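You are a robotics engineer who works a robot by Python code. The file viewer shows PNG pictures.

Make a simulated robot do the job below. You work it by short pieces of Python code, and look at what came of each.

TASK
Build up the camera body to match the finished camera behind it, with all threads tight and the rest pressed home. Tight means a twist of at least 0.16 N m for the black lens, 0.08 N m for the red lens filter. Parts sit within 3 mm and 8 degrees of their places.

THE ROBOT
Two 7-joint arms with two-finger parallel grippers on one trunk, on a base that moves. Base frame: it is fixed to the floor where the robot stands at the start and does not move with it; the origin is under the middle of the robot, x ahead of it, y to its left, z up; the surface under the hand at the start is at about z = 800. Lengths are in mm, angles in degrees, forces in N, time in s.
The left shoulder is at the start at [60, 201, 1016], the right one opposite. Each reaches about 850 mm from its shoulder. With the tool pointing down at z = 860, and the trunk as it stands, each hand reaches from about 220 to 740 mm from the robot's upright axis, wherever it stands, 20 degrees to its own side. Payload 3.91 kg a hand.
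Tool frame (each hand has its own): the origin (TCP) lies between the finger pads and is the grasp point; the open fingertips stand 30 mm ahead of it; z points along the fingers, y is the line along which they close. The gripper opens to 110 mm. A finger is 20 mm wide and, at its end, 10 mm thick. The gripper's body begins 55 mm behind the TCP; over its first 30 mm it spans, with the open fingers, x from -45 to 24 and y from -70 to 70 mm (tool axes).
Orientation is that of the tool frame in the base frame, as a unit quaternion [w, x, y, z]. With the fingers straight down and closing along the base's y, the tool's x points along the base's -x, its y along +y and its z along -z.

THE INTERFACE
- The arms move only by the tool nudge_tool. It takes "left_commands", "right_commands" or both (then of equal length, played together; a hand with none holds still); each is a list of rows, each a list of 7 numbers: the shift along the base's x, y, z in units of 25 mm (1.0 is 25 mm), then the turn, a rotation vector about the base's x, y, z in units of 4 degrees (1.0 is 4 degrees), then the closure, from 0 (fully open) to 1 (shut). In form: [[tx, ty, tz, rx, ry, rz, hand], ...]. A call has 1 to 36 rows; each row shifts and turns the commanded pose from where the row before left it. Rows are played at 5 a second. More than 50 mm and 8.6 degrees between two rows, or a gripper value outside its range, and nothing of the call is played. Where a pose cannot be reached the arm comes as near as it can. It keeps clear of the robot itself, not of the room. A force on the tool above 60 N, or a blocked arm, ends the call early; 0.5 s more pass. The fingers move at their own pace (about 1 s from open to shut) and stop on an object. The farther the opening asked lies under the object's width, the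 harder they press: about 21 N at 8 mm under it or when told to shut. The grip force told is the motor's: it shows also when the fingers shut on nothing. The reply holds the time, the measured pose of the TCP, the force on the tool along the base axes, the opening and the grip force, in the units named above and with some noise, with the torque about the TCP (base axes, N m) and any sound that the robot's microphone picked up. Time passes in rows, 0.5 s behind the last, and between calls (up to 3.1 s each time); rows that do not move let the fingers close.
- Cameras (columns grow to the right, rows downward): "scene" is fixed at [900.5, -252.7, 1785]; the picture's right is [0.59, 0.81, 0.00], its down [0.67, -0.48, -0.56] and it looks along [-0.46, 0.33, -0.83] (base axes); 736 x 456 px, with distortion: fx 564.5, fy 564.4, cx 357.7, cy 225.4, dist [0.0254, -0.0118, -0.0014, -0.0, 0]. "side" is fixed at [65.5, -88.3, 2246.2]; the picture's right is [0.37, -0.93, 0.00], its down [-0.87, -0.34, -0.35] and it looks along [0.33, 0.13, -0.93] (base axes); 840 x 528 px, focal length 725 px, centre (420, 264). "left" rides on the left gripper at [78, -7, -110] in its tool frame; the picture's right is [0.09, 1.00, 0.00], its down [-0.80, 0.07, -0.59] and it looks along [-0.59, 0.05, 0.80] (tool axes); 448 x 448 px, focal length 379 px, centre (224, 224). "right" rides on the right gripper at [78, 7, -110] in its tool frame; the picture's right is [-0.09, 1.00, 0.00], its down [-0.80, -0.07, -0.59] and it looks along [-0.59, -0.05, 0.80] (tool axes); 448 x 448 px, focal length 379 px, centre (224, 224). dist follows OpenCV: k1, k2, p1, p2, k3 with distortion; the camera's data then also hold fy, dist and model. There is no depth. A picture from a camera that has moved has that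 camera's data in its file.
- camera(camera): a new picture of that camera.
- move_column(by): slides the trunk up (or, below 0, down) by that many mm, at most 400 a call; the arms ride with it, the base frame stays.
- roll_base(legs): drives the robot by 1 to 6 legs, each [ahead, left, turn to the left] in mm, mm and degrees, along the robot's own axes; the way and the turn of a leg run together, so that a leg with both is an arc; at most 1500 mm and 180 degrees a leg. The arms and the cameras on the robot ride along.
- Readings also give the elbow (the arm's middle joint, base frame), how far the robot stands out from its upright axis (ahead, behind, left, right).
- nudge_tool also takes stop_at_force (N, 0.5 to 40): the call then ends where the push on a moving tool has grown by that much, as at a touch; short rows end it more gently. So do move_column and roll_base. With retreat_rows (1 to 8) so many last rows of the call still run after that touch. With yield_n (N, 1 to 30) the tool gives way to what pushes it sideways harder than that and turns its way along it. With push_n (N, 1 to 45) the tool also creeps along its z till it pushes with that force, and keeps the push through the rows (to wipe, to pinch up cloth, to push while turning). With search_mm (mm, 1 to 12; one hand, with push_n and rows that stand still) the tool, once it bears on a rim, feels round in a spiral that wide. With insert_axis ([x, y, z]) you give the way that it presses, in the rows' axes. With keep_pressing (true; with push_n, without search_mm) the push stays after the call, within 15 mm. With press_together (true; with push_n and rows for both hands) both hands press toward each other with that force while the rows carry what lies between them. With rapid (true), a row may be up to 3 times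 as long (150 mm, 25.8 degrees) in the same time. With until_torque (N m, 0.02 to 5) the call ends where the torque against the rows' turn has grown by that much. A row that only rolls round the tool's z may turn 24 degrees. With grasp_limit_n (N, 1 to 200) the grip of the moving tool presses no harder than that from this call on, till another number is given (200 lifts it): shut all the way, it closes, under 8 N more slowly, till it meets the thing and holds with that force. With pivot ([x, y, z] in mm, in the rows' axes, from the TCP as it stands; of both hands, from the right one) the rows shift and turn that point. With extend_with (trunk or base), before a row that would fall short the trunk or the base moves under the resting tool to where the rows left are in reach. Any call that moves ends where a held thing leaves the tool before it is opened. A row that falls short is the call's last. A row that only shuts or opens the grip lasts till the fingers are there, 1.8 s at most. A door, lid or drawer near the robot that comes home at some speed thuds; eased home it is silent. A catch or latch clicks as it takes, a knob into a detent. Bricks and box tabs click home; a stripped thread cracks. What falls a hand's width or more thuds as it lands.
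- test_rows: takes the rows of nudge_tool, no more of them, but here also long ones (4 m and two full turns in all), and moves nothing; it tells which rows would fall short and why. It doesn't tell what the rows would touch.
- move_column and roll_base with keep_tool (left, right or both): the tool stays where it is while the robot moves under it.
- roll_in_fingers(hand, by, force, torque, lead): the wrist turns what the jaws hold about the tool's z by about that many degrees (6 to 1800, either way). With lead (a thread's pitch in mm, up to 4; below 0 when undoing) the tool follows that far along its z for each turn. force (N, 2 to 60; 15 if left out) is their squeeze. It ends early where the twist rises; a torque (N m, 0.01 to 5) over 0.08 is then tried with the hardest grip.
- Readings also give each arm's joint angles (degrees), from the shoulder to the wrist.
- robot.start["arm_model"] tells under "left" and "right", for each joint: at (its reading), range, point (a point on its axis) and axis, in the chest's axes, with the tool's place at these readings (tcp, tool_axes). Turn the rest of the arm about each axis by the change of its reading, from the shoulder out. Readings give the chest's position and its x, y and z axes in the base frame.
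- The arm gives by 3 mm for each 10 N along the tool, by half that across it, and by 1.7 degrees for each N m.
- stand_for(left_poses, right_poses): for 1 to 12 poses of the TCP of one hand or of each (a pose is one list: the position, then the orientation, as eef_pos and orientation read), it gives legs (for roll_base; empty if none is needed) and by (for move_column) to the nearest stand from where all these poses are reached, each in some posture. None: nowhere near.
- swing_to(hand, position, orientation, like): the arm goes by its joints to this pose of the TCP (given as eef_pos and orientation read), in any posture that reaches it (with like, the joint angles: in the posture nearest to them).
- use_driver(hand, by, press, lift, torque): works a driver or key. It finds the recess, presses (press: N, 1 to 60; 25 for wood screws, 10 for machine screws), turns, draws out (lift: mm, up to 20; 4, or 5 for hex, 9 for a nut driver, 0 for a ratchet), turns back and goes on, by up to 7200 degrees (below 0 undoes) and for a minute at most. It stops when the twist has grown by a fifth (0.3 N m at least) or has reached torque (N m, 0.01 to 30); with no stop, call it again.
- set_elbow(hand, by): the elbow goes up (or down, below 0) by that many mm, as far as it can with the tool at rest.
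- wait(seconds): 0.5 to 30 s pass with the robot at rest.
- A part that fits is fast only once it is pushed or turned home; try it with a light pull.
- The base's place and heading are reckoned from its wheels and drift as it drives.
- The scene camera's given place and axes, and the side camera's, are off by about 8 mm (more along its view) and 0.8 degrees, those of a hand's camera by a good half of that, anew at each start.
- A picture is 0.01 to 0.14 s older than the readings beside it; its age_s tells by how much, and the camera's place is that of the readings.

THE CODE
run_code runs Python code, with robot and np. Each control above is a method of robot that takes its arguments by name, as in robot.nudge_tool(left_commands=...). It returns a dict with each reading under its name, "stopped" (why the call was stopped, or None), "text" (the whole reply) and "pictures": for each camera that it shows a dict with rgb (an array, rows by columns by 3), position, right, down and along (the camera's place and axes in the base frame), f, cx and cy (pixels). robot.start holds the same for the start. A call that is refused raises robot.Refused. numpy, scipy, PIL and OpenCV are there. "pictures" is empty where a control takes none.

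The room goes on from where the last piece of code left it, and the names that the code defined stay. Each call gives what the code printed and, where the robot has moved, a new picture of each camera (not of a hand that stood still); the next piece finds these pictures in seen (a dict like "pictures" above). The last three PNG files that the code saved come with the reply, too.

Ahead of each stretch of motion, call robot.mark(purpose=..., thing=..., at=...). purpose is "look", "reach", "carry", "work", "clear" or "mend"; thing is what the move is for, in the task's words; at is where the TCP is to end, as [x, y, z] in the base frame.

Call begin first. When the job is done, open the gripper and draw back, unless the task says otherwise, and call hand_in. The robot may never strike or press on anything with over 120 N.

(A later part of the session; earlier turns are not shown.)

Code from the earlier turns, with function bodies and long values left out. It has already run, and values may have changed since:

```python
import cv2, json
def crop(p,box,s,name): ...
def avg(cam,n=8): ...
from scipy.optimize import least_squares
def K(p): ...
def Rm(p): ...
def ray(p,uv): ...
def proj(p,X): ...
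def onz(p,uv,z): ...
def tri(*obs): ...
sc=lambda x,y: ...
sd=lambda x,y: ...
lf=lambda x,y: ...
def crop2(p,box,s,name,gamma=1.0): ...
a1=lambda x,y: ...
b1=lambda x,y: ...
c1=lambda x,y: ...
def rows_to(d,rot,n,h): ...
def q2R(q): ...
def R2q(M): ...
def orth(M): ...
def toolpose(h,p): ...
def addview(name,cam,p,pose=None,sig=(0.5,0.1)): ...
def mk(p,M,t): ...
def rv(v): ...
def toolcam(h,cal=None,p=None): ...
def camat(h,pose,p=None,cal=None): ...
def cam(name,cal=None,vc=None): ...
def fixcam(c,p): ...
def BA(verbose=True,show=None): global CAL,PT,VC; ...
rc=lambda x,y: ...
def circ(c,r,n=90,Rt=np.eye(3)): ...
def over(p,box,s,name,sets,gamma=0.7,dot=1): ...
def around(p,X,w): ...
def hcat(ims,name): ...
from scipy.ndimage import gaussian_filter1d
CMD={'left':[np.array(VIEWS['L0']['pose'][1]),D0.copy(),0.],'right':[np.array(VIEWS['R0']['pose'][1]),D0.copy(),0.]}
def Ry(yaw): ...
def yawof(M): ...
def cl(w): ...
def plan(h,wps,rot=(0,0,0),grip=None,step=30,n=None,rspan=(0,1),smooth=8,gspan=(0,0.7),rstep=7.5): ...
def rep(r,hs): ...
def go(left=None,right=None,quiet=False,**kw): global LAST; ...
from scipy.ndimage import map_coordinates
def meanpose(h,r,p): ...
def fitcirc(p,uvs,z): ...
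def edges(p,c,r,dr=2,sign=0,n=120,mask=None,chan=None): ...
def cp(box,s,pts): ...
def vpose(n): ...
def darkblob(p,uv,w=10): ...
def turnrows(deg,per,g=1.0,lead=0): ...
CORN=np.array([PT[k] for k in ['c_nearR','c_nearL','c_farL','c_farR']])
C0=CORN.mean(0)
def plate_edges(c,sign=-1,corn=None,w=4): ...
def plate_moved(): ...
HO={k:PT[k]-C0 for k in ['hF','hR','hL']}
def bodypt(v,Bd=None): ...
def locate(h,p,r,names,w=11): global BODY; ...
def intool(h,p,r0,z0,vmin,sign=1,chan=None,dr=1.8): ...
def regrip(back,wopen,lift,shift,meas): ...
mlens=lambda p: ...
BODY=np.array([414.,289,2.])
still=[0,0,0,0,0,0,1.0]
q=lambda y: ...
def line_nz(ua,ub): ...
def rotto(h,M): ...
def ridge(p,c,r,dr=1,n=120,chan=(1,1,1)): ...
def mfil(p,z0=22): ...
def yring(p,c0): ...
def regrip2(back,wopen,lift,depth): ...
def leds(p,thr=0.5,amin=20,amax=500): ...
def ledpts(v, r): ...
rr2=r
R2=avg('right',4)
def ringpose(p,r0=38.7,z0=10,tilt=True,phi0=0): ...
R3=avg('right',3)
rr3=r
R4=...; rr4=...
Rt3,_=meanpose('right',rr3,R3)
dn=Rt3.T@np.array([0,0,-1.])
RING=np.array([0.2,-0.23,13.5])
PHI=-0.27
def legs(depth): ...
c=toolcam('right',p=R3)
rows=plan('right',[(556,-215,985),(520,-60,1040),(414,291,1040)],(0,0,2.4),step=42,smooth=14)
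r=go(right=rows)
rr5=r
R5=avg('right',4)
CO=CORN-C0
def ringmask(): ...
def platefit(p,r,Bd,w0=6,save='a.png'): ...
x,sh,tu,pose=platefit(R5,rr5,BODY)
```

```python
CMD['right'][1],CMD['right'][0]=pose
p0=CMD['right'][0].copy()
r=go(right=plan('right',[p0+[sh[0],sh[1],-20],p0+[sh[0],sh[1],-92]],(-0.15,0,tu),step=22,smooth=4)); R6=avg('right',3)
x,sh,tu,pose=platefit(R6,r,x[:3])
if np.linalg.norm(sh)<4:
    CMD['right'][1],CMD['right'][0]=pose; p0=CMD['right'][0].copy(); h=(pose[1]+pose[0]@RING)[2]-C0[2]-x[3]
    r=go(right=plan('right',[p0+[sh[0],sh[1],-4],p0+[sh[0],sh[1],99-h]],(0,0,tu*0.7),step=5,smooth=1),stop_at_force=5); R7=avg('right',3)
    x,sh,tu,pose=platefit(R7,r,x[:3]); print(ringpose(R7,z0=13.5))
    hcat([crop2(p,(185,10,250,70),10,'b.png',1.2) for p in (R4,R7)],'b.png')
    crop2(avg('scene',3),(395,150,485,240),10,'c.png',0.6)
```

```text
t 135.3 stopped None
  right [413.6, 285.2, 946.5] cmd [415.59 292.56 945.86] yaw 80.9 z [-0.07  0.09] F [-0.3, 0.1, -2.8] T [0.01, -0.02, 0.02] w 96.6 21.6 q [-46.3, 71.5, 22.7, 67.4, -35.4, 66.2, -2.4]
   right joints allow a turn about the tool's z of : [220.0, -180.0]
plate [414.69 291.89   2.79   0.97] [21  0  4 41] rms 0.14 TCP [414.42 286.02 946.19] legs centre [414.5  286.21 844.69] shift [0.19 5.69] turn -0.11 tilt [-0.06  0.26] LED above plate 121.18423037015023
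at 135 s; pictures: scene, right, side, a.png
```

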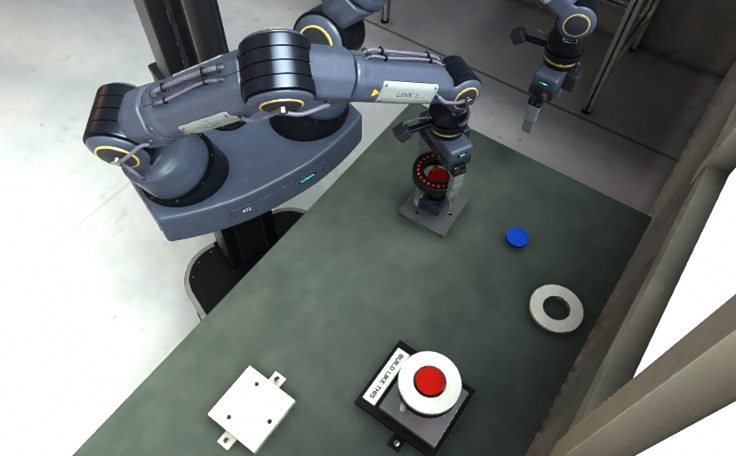

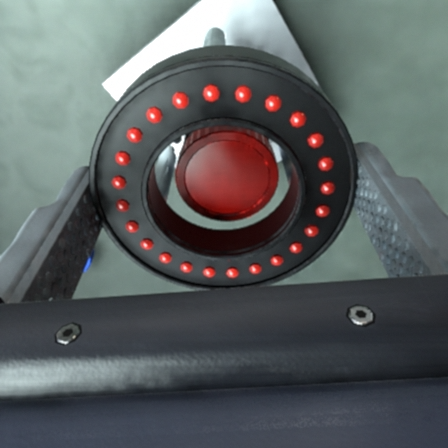

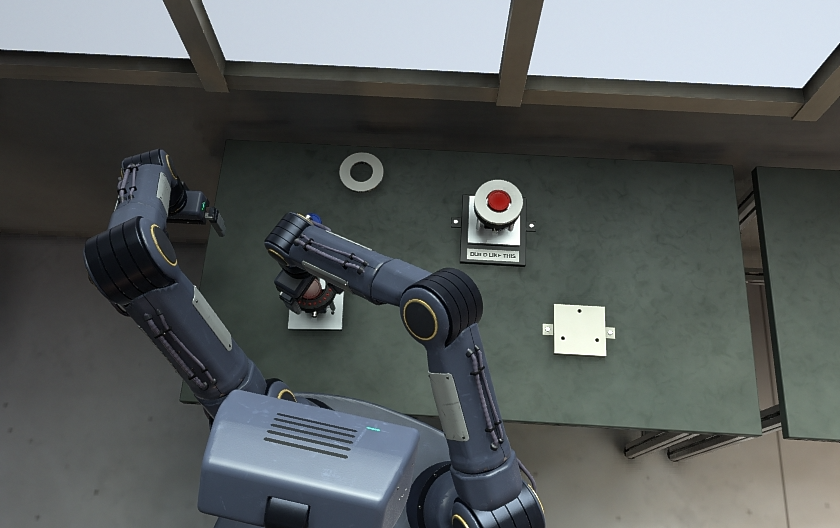

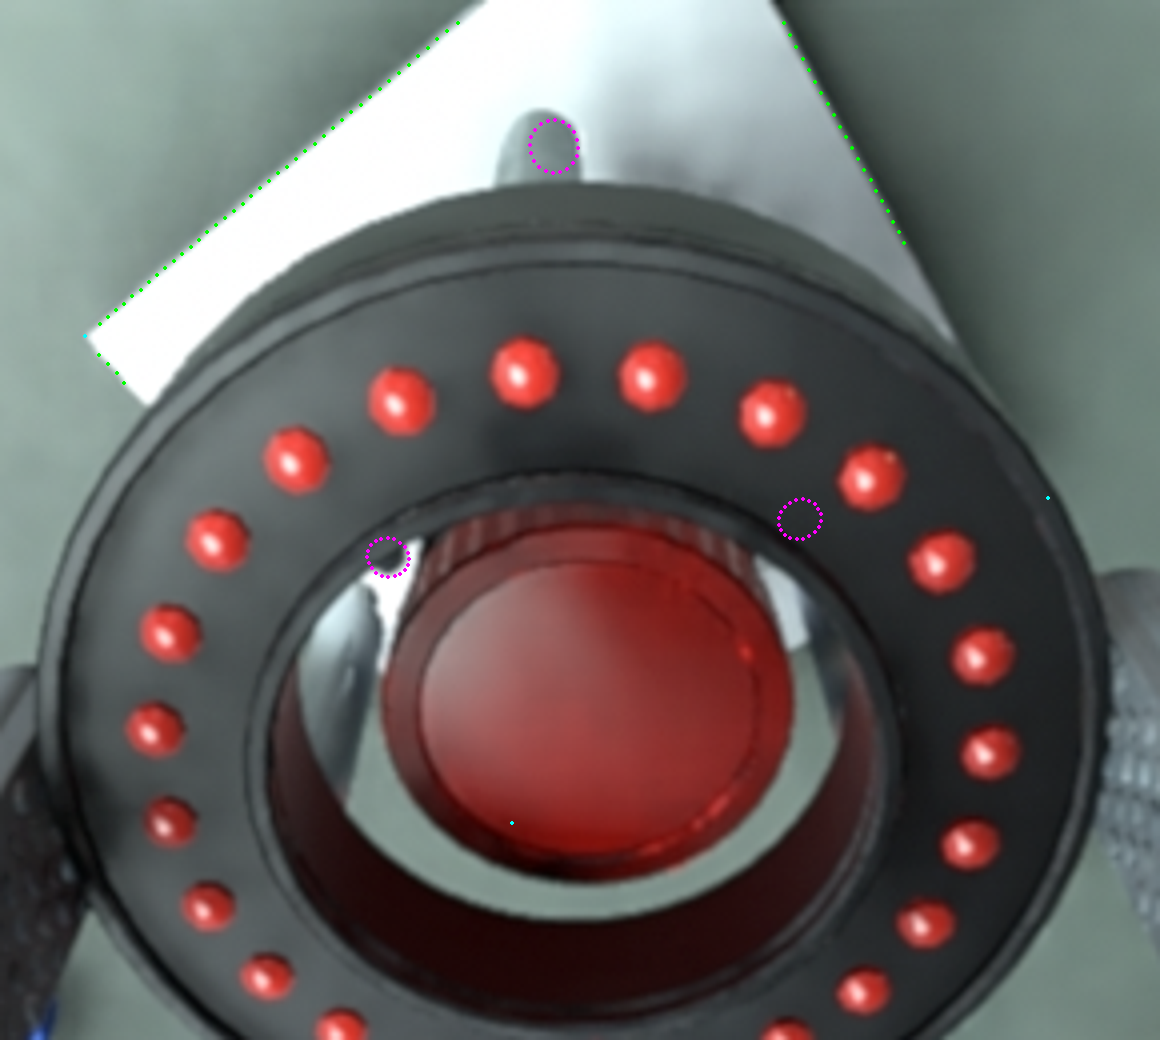

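```python
r=robot.wait(seconds=0.5); rep(r,['right']); R6=avg('right',3)
x,sh,tu,pose=platefit(R6,r,x[:3])
CMD['right'][1],CMD['right'][0]=pose; p0=CMD['right'][0].copy()
r=go(right=plan('right',[p0+[sh[0]*.8,sh[1]*.8,-3],p0+[sh[0]*.8,sh[1]*.8,-19]],step=4,smooth=1),stop_at_force=5); R7=avg('right',3)
x,sh,tu,pose=platefit(R7,r,x[:3])
hcat([crop2(p,(185,10,250,70),10,'b.png',1.2) for p in (R4,R7)],'b.png')
crop2(avg('scene',3),(395,150,485,240),10,'c.png',0.6)
```

```text
t 135.8 stopped None
  right [414.9, 286.4, 947.4] cmd [415.59 292.56 945.86] yaw 80.9 z [-0.07  0.09] F [0.6, 0.5, -1.7] T [0.01, -0.01, 0.0] w 96.6 21.1 q [-46.3, 71.4, 22.7, 67.4, -35.4, 66.2, -2.4]
   left_mean force : [-0.18, -0.06, -0.09]
   right_mean force : [-0.4, -0.13, -1.9]
plate [415.22 291.67   2.73   1.71] [21  0  4 41] rms 0.22 TCP [414.96 285.68 946.98] legs centre [415.06 285.92 845.48] shift [0.16 5.75] turn -0.15 tilt [-0.05  0.3 ] LED above plate 121.24195293099346
t 137.6 stopped None
  right [413.6, 291.5, 928.5] cmd [415.09 290.28 927.98] yaw 80.9 z [-0.07  0.09] F [0.0, 0.4, -2.6] T [0.0, 0.0, -0.01] w 96.6 21.4 q [-46.8, 73.9, 22.1, 66.1, -35.7, 64.9, -2.2]
   right joints allow a turn about the tool's z of : [220.0, -180.0]
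plate [414.63 291.22   2.86   1.37] [23  0  7 37] rms 0.18 TCP [414.12 291.52 929.03] legs centre [414.21 291.69 827.53] shift [ 0.43 -0.47] turn -0.09 tilt [-0.05  0.26] LED above plate 103.62374461370626
at 138 s; pictures: scene, right, side, a.png, b.png, c.png
```

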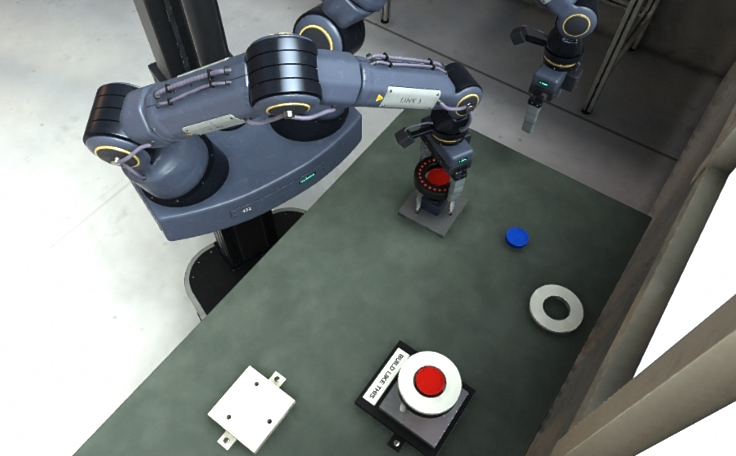

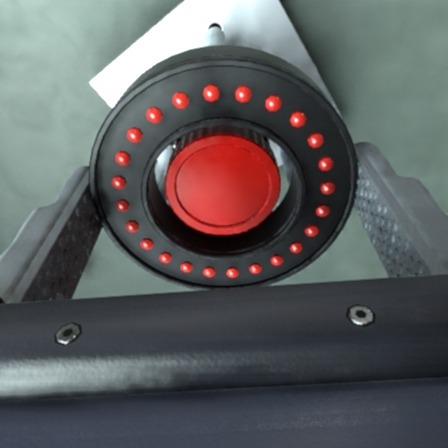

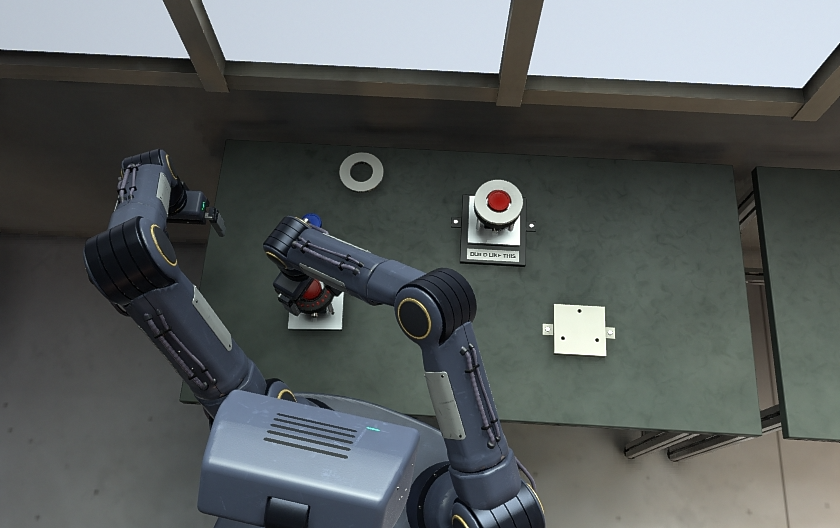

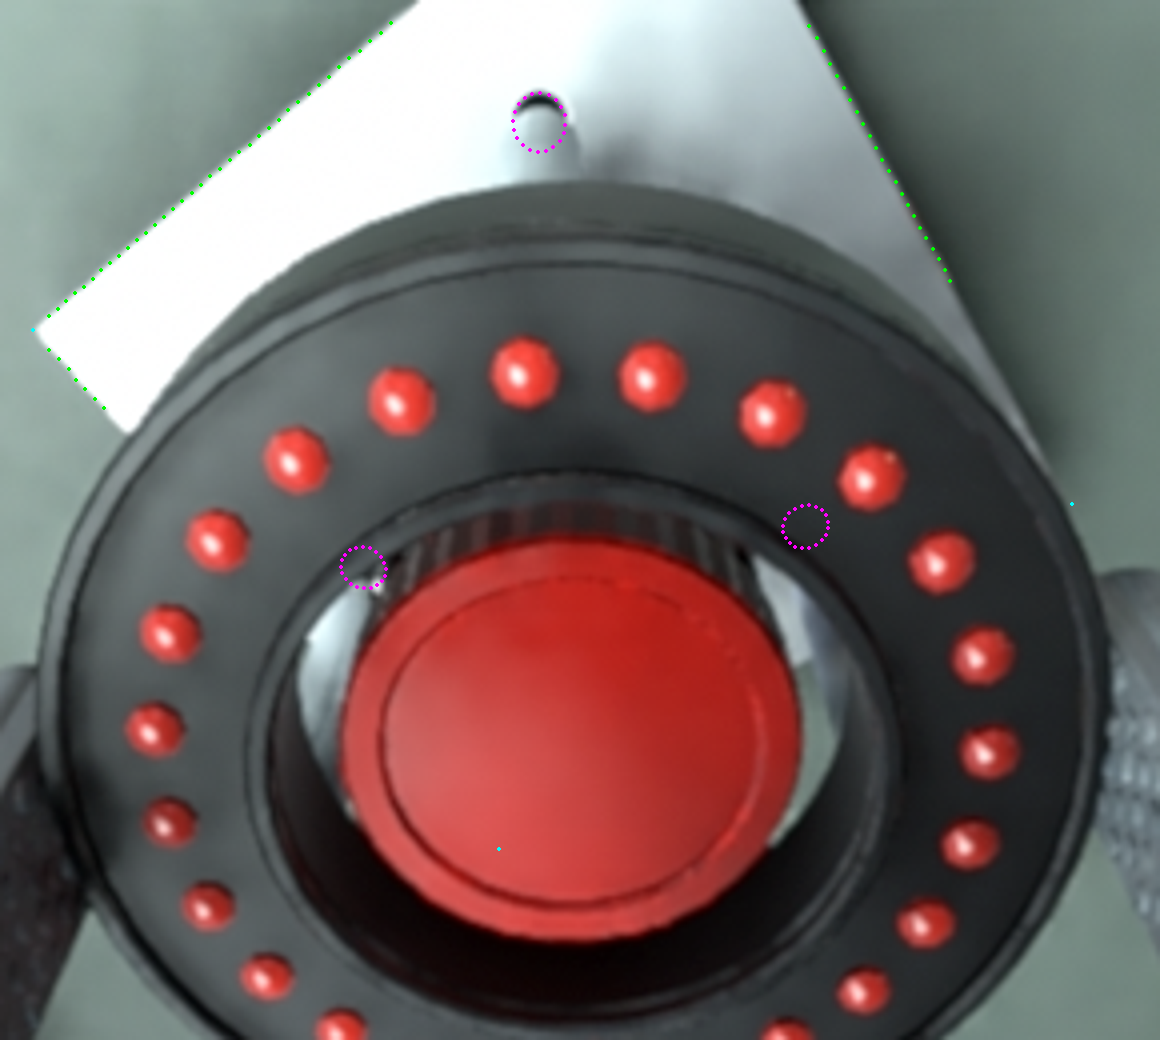

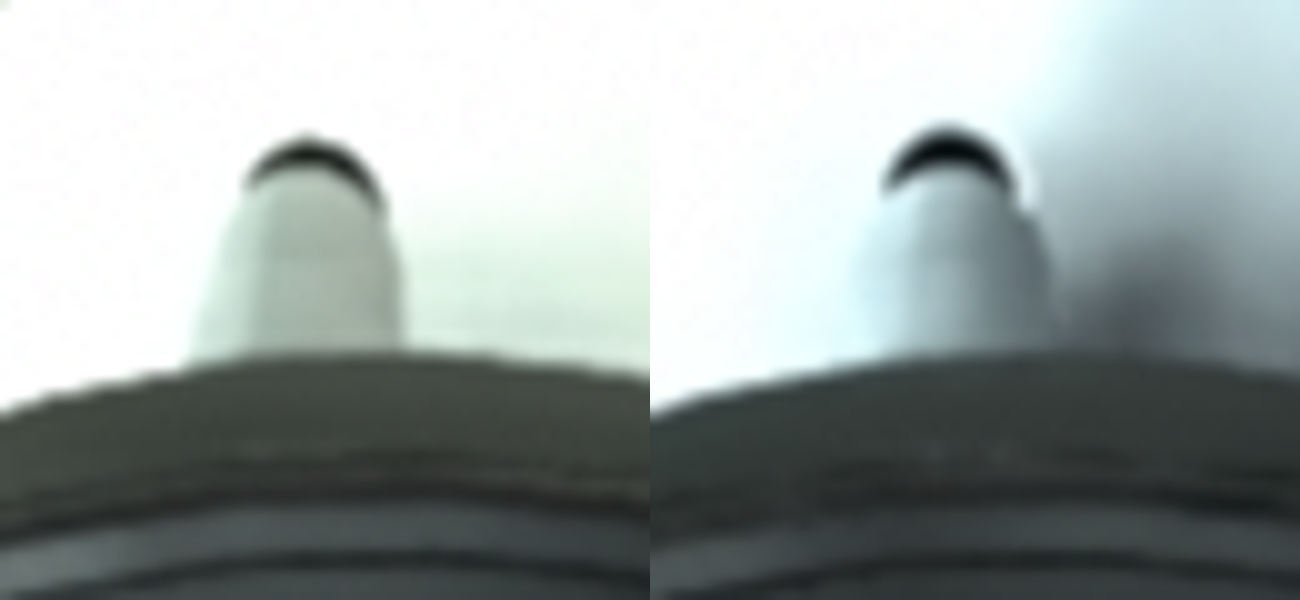

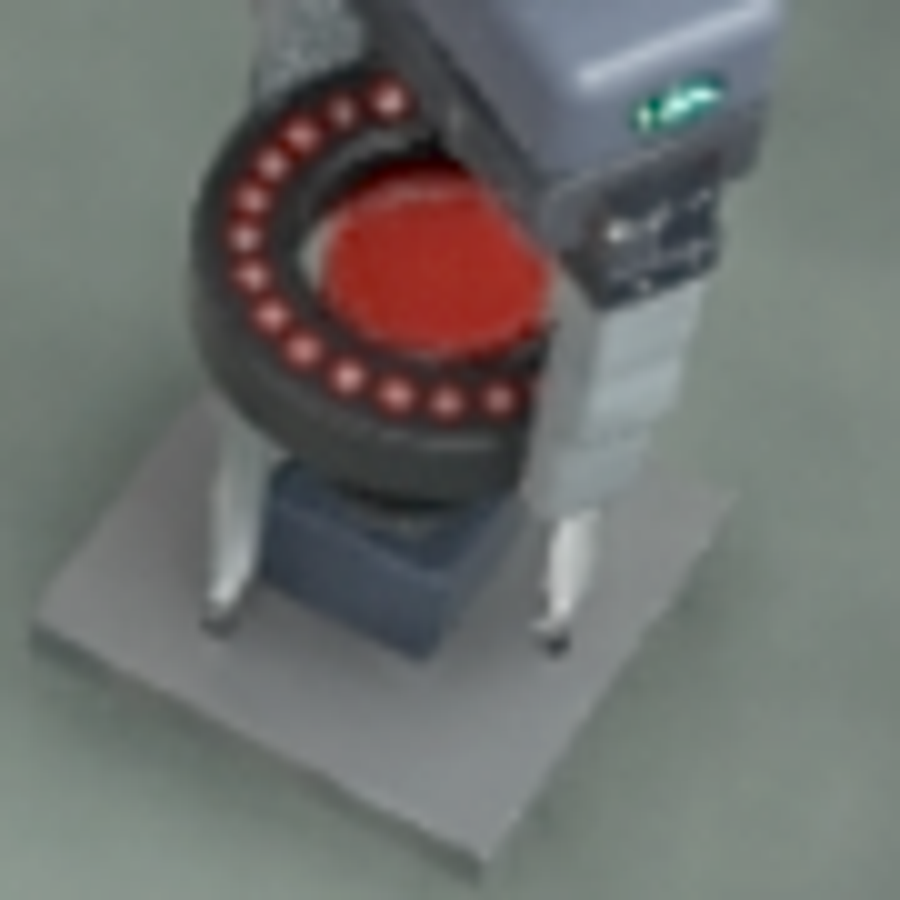

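```python
CMD['right'][1],CMD['right'][0]=pose; p0=CMD['right'][0].copy()
r=go(right=plan('right',[p0+[0.3,0,-3],p0+[0.3,0,-24]],step=2,smooth=1),stop_at_force=7); R8=avg('right',3)
x,sh,tu,pose=platefit(R8,r,x[:3])
try: print(ringpose(R8,z0=13.5))
except Exception as ex: print(ex)
hcat([crop2(p,(185,10,250,70),10,'b.png',1.2) for p in (R3,R8)],'b.png')
crop2(avg('scene',3),(395,150,485,240),10,'c.png',0.6)
```

```text
t 140.4 stopped stopped in row 12 (right hand): the force on the tool changed by as much as was asked; the commanded pose now lies on the row's line, as far along as the tool got
  right [414.6, 292.3, 914.1] cmd [414.42 291.52 905.03] yaw 80.9 z [0.01 0.16] F [0.9, 2.0, -3.5] T [0.05, -0.1, 0.02] w 96.6 20.9 q [-46.7, 75.0, 21.4, 66.6, -36.2, 63.1, -1.9]
   right joints allow a turn about the tool's z of : [220.0, -180.0]
   stopped in row 12 (right hand) : the force on the tool changed by as much as was asked; the commanded pose now lies on the row's line, as far along as the tool got
plate [414.55 292.49   3.27   0.94] [24  0  6 38] rms 0.13 TCP [414.3  292.82 914.28] legs centre [414.56 293.11 812.78] shift [-0.01 -0.62] turn 0.35 tilt [0.04 0.32] LED above plate 89.30989618666446
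(array([ 0.2 , -0.27, 13.52, -0.36,  0.28, -0.02]), 24, np.float64(0.1918275926364268))
at 140 s; pictures: scene, right, side, a.png, b.png, c.png
```

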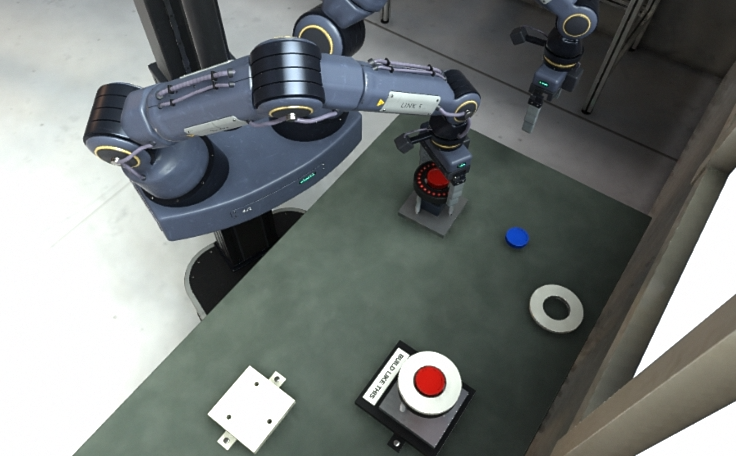

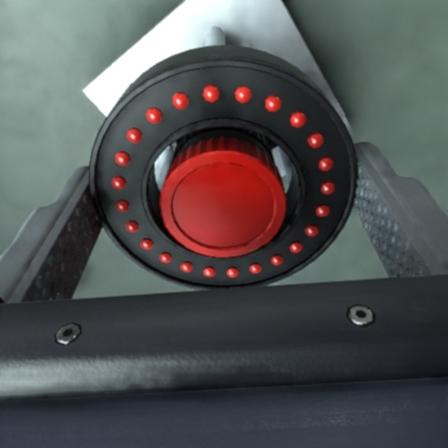

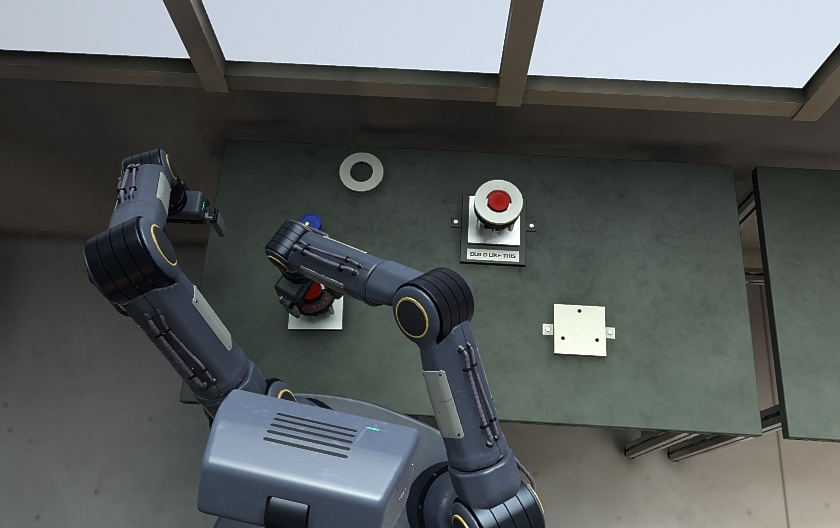

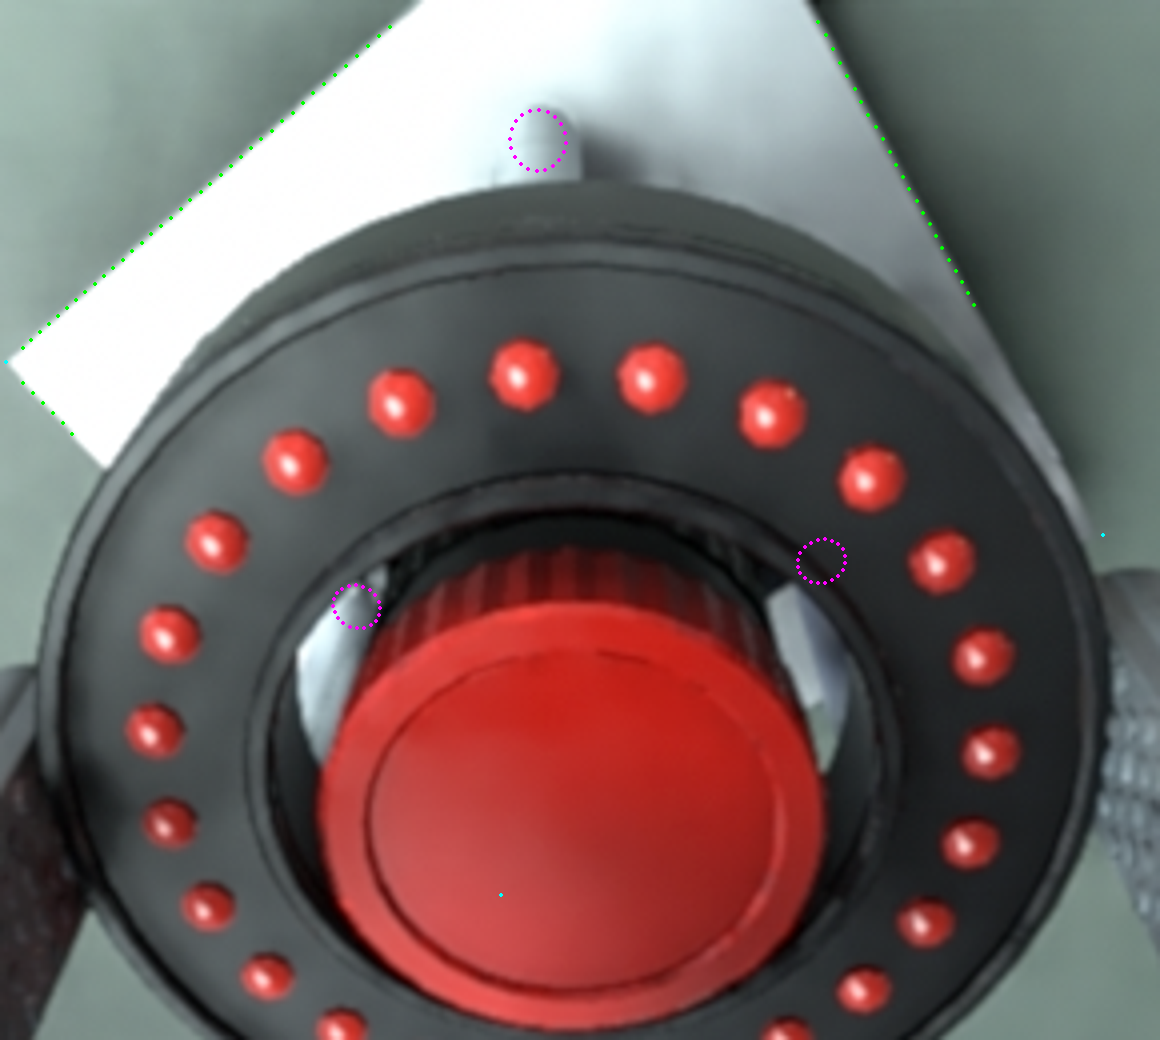

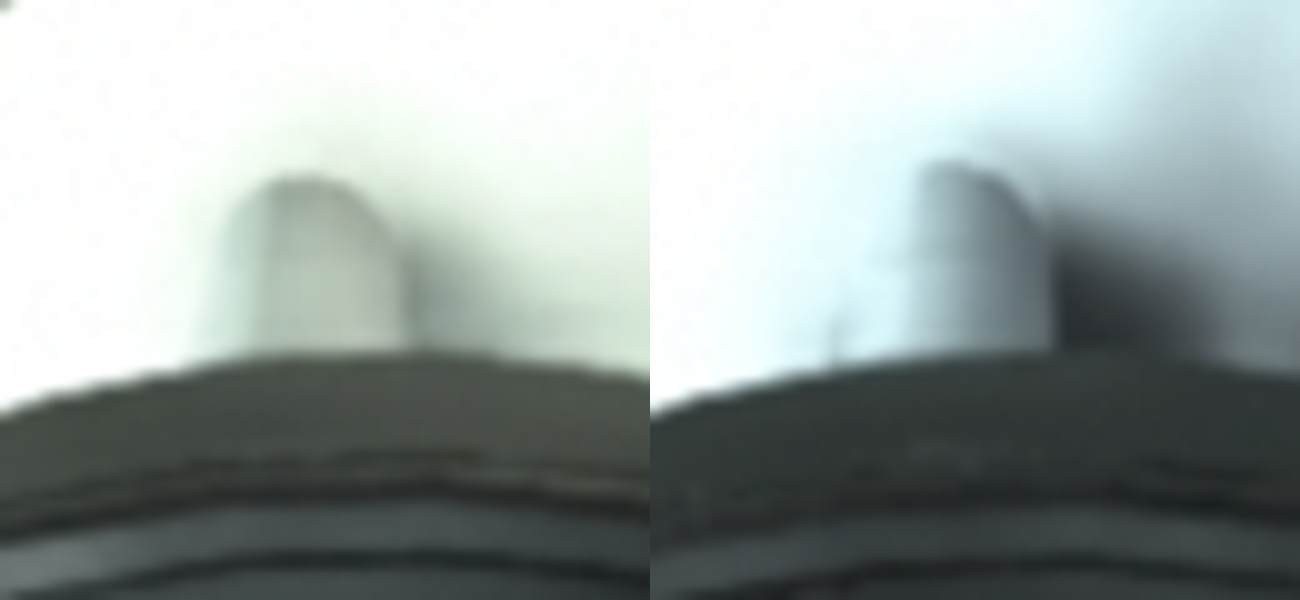

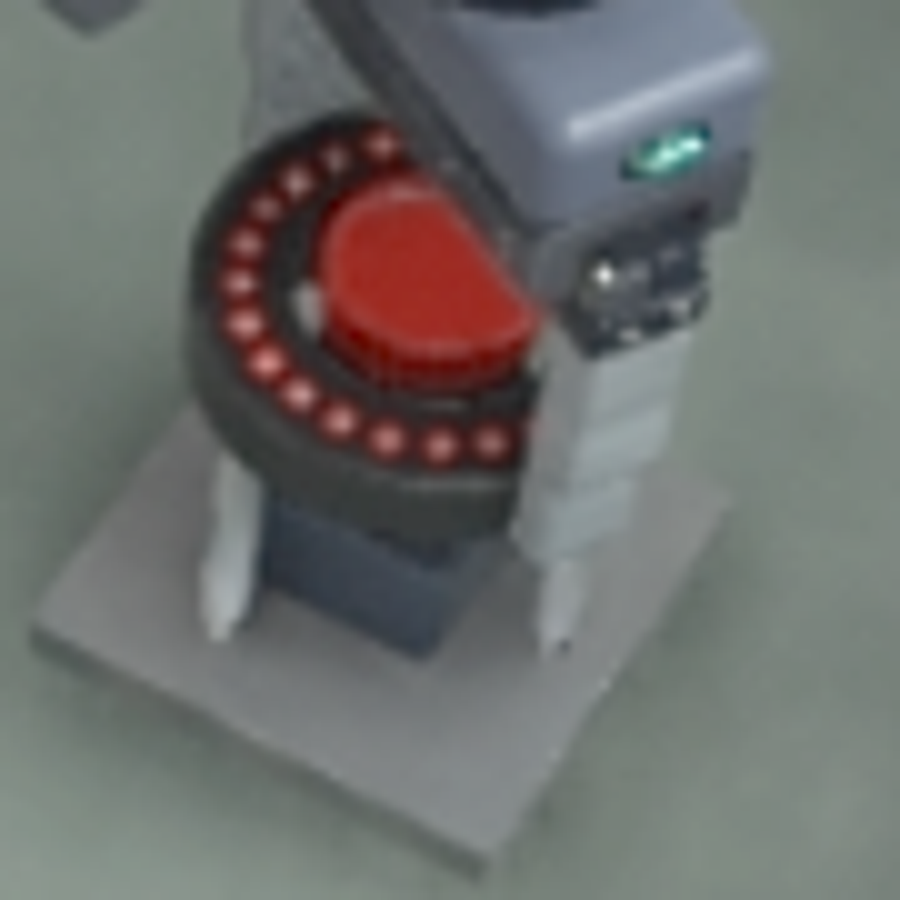

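```python
robot.mark(purpose='work',thing='ring light',at=[414.5,292.5,908])
r=go(right=[still]*6,push_n=16); R9=avg('right',3)
x,sh,tu,pose=platefit(R9,r,x[:3])
try: print(ringpose(R9,z0=13.5))
except Exception as ex: print(ex)
hcat([crop2(p,(185,10,250,70),10,'b.png',1.2) for p in (R3,R9)],'b.png')
crop2(avg('scene',3),(395,150,485,240),10,'c.png',0.6)
```

```text
t 141.7 stopped None
  right [415.1, 293.5, 911.5] cmd [414.42 291.52 905.03] yaw 81.0 z [0.09 0.07] F [-0.1, -1.3, 13.6] T [-0.06, -0.04, -0.03] w 96.6 21.2 q [-46.7, 75.4, 21.3, 66.4, -36.2, 62.9, -1.9]
   left_mean force : [0.19, -0.02, -0.13]
   right_mean force : [0.63, -0.89, 10.63]
   right joints allow a turn about the tool's z of : [220.0, -180.0]
plate [415.2  293.73   3.4    0.99] [25  0  7 38] rms 0.15 TCP [414.81 294.37 912.23] legs centre [415.25 294.68 810.73] shift [-0.05 -0.95] turn 0.47 tilt [0.14 0.34] LED above plate 87.21125711934062
(array([ 0.19, -0.26, 13.47, -0.4 ,  0.31,  0.19]), 24, np.float64(0.19603535351139617))
at 142 s; pictures: scene, side, a.png, b.png, c.png
```

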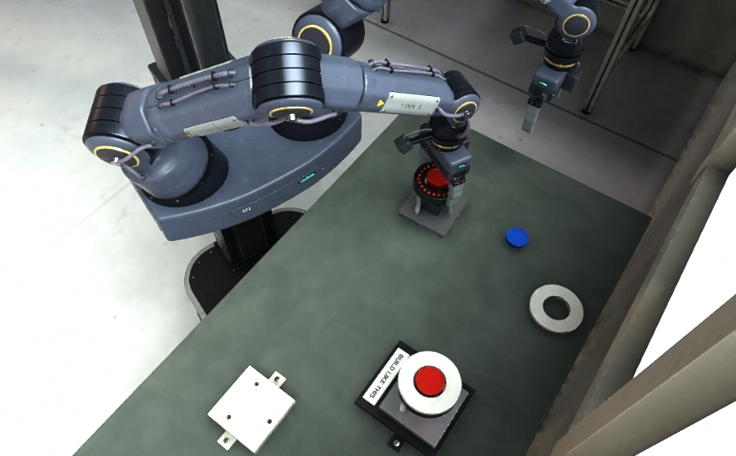

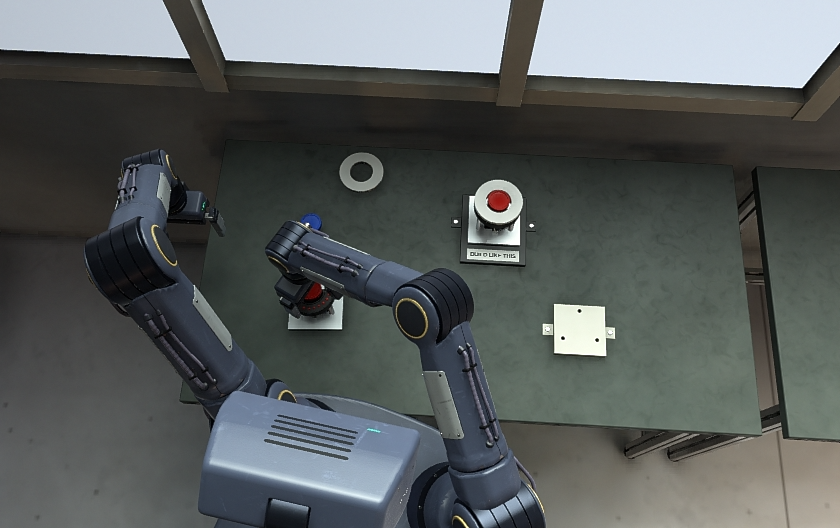

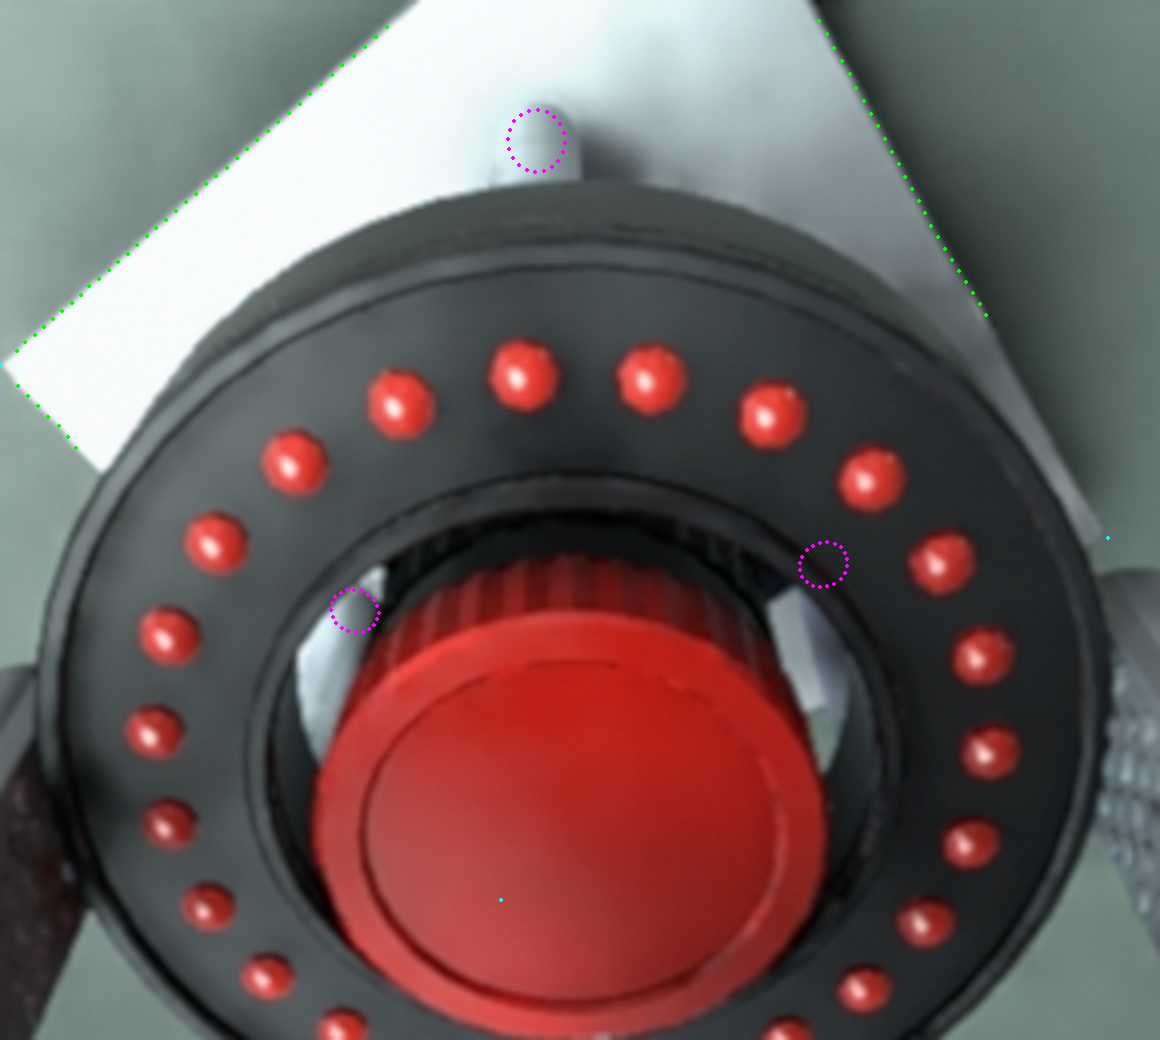

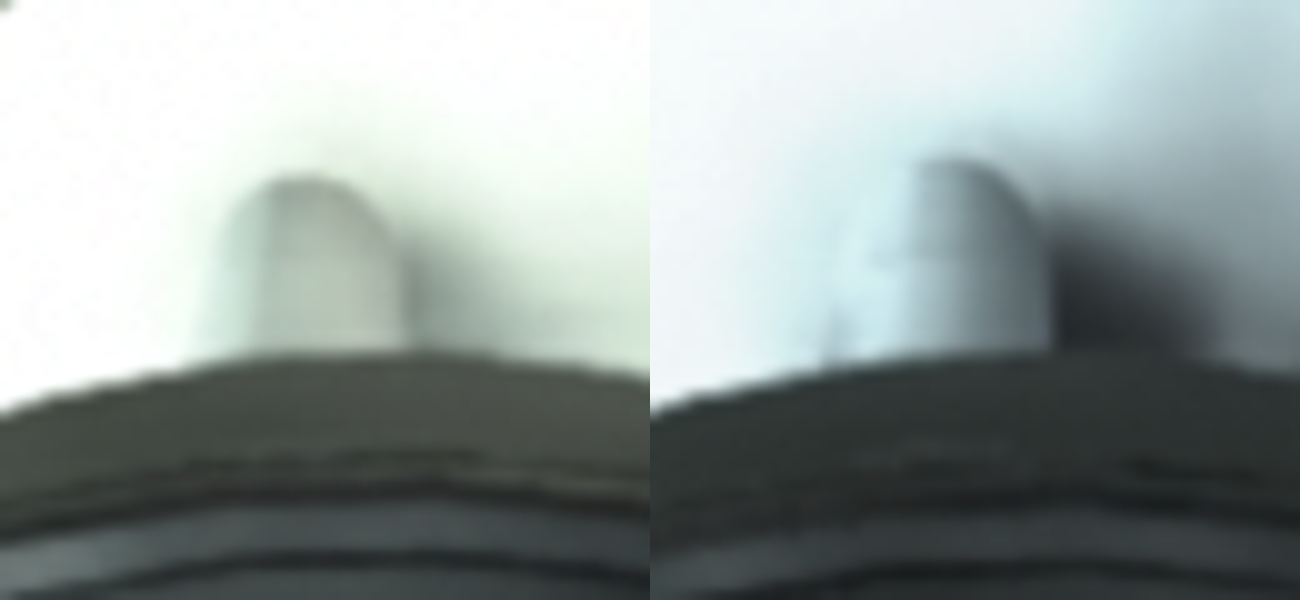

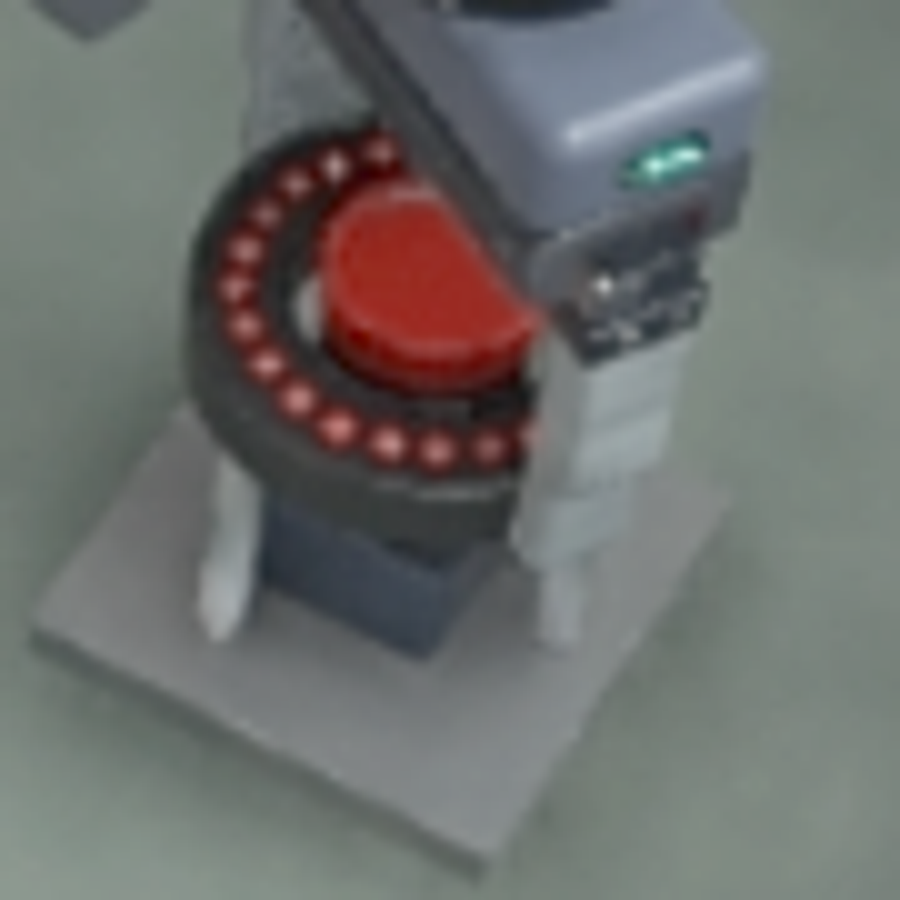

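```python
r=go(right=[[0,0,-1.5/25,0,0,0,1.0]]*5+[still]*2); R10=avg('right',3)
x,sh,tu,pose=platefit(R10,r,x[:3])
try: print(ringpose(R10,z0=12))
except Exception as ex: print(ex)
hcat([crop2(p,(185,10,250,70),10,'b.png',1.2) for p in (R3,R10)],'b.png')
crop2(avg('scene',3),(395,150,485,240),10,'c.png',0.6)
```

```text
t 143.2 stopped None
  right [413.9, 292.2, 906.8] cmd [414.42 291.52 897.53] yaw 80.2 z [-0.09 -0.07] F [0.6, -1.7, 16.7] T [0.0, -0.03, -0.17] w 96.6 20.5 q [-46.7, 76.0, 21.0, 66.3, -36.2, 62.4, -1.4]
   left_mean force : [0.25, 0.49, 0.43]
   right_mean force : [0.27, -1.94, 17.06]
   right joints allow a turn about the tool's z of : [220.0, -180.0]
   heard : snap
plate [414.37 292.05   3.3    2.22] [27  0  6 39] rms 0.28 TCP [414.37 292.53 907.79] legs centre [414.55 292.67 806.29] shift [-0.17 -0.62] turn 1.1 tilt [-0.    0.24] LED above plate 81.5340692117629
(array([ 0.4 , -0.22, 11.73, -1.09,  0.16, -0.2 ]), 20, np.float64(0.20406322005295885))
at 143 s; pictures: scene, right, side, a.png, b.png, c.png
```

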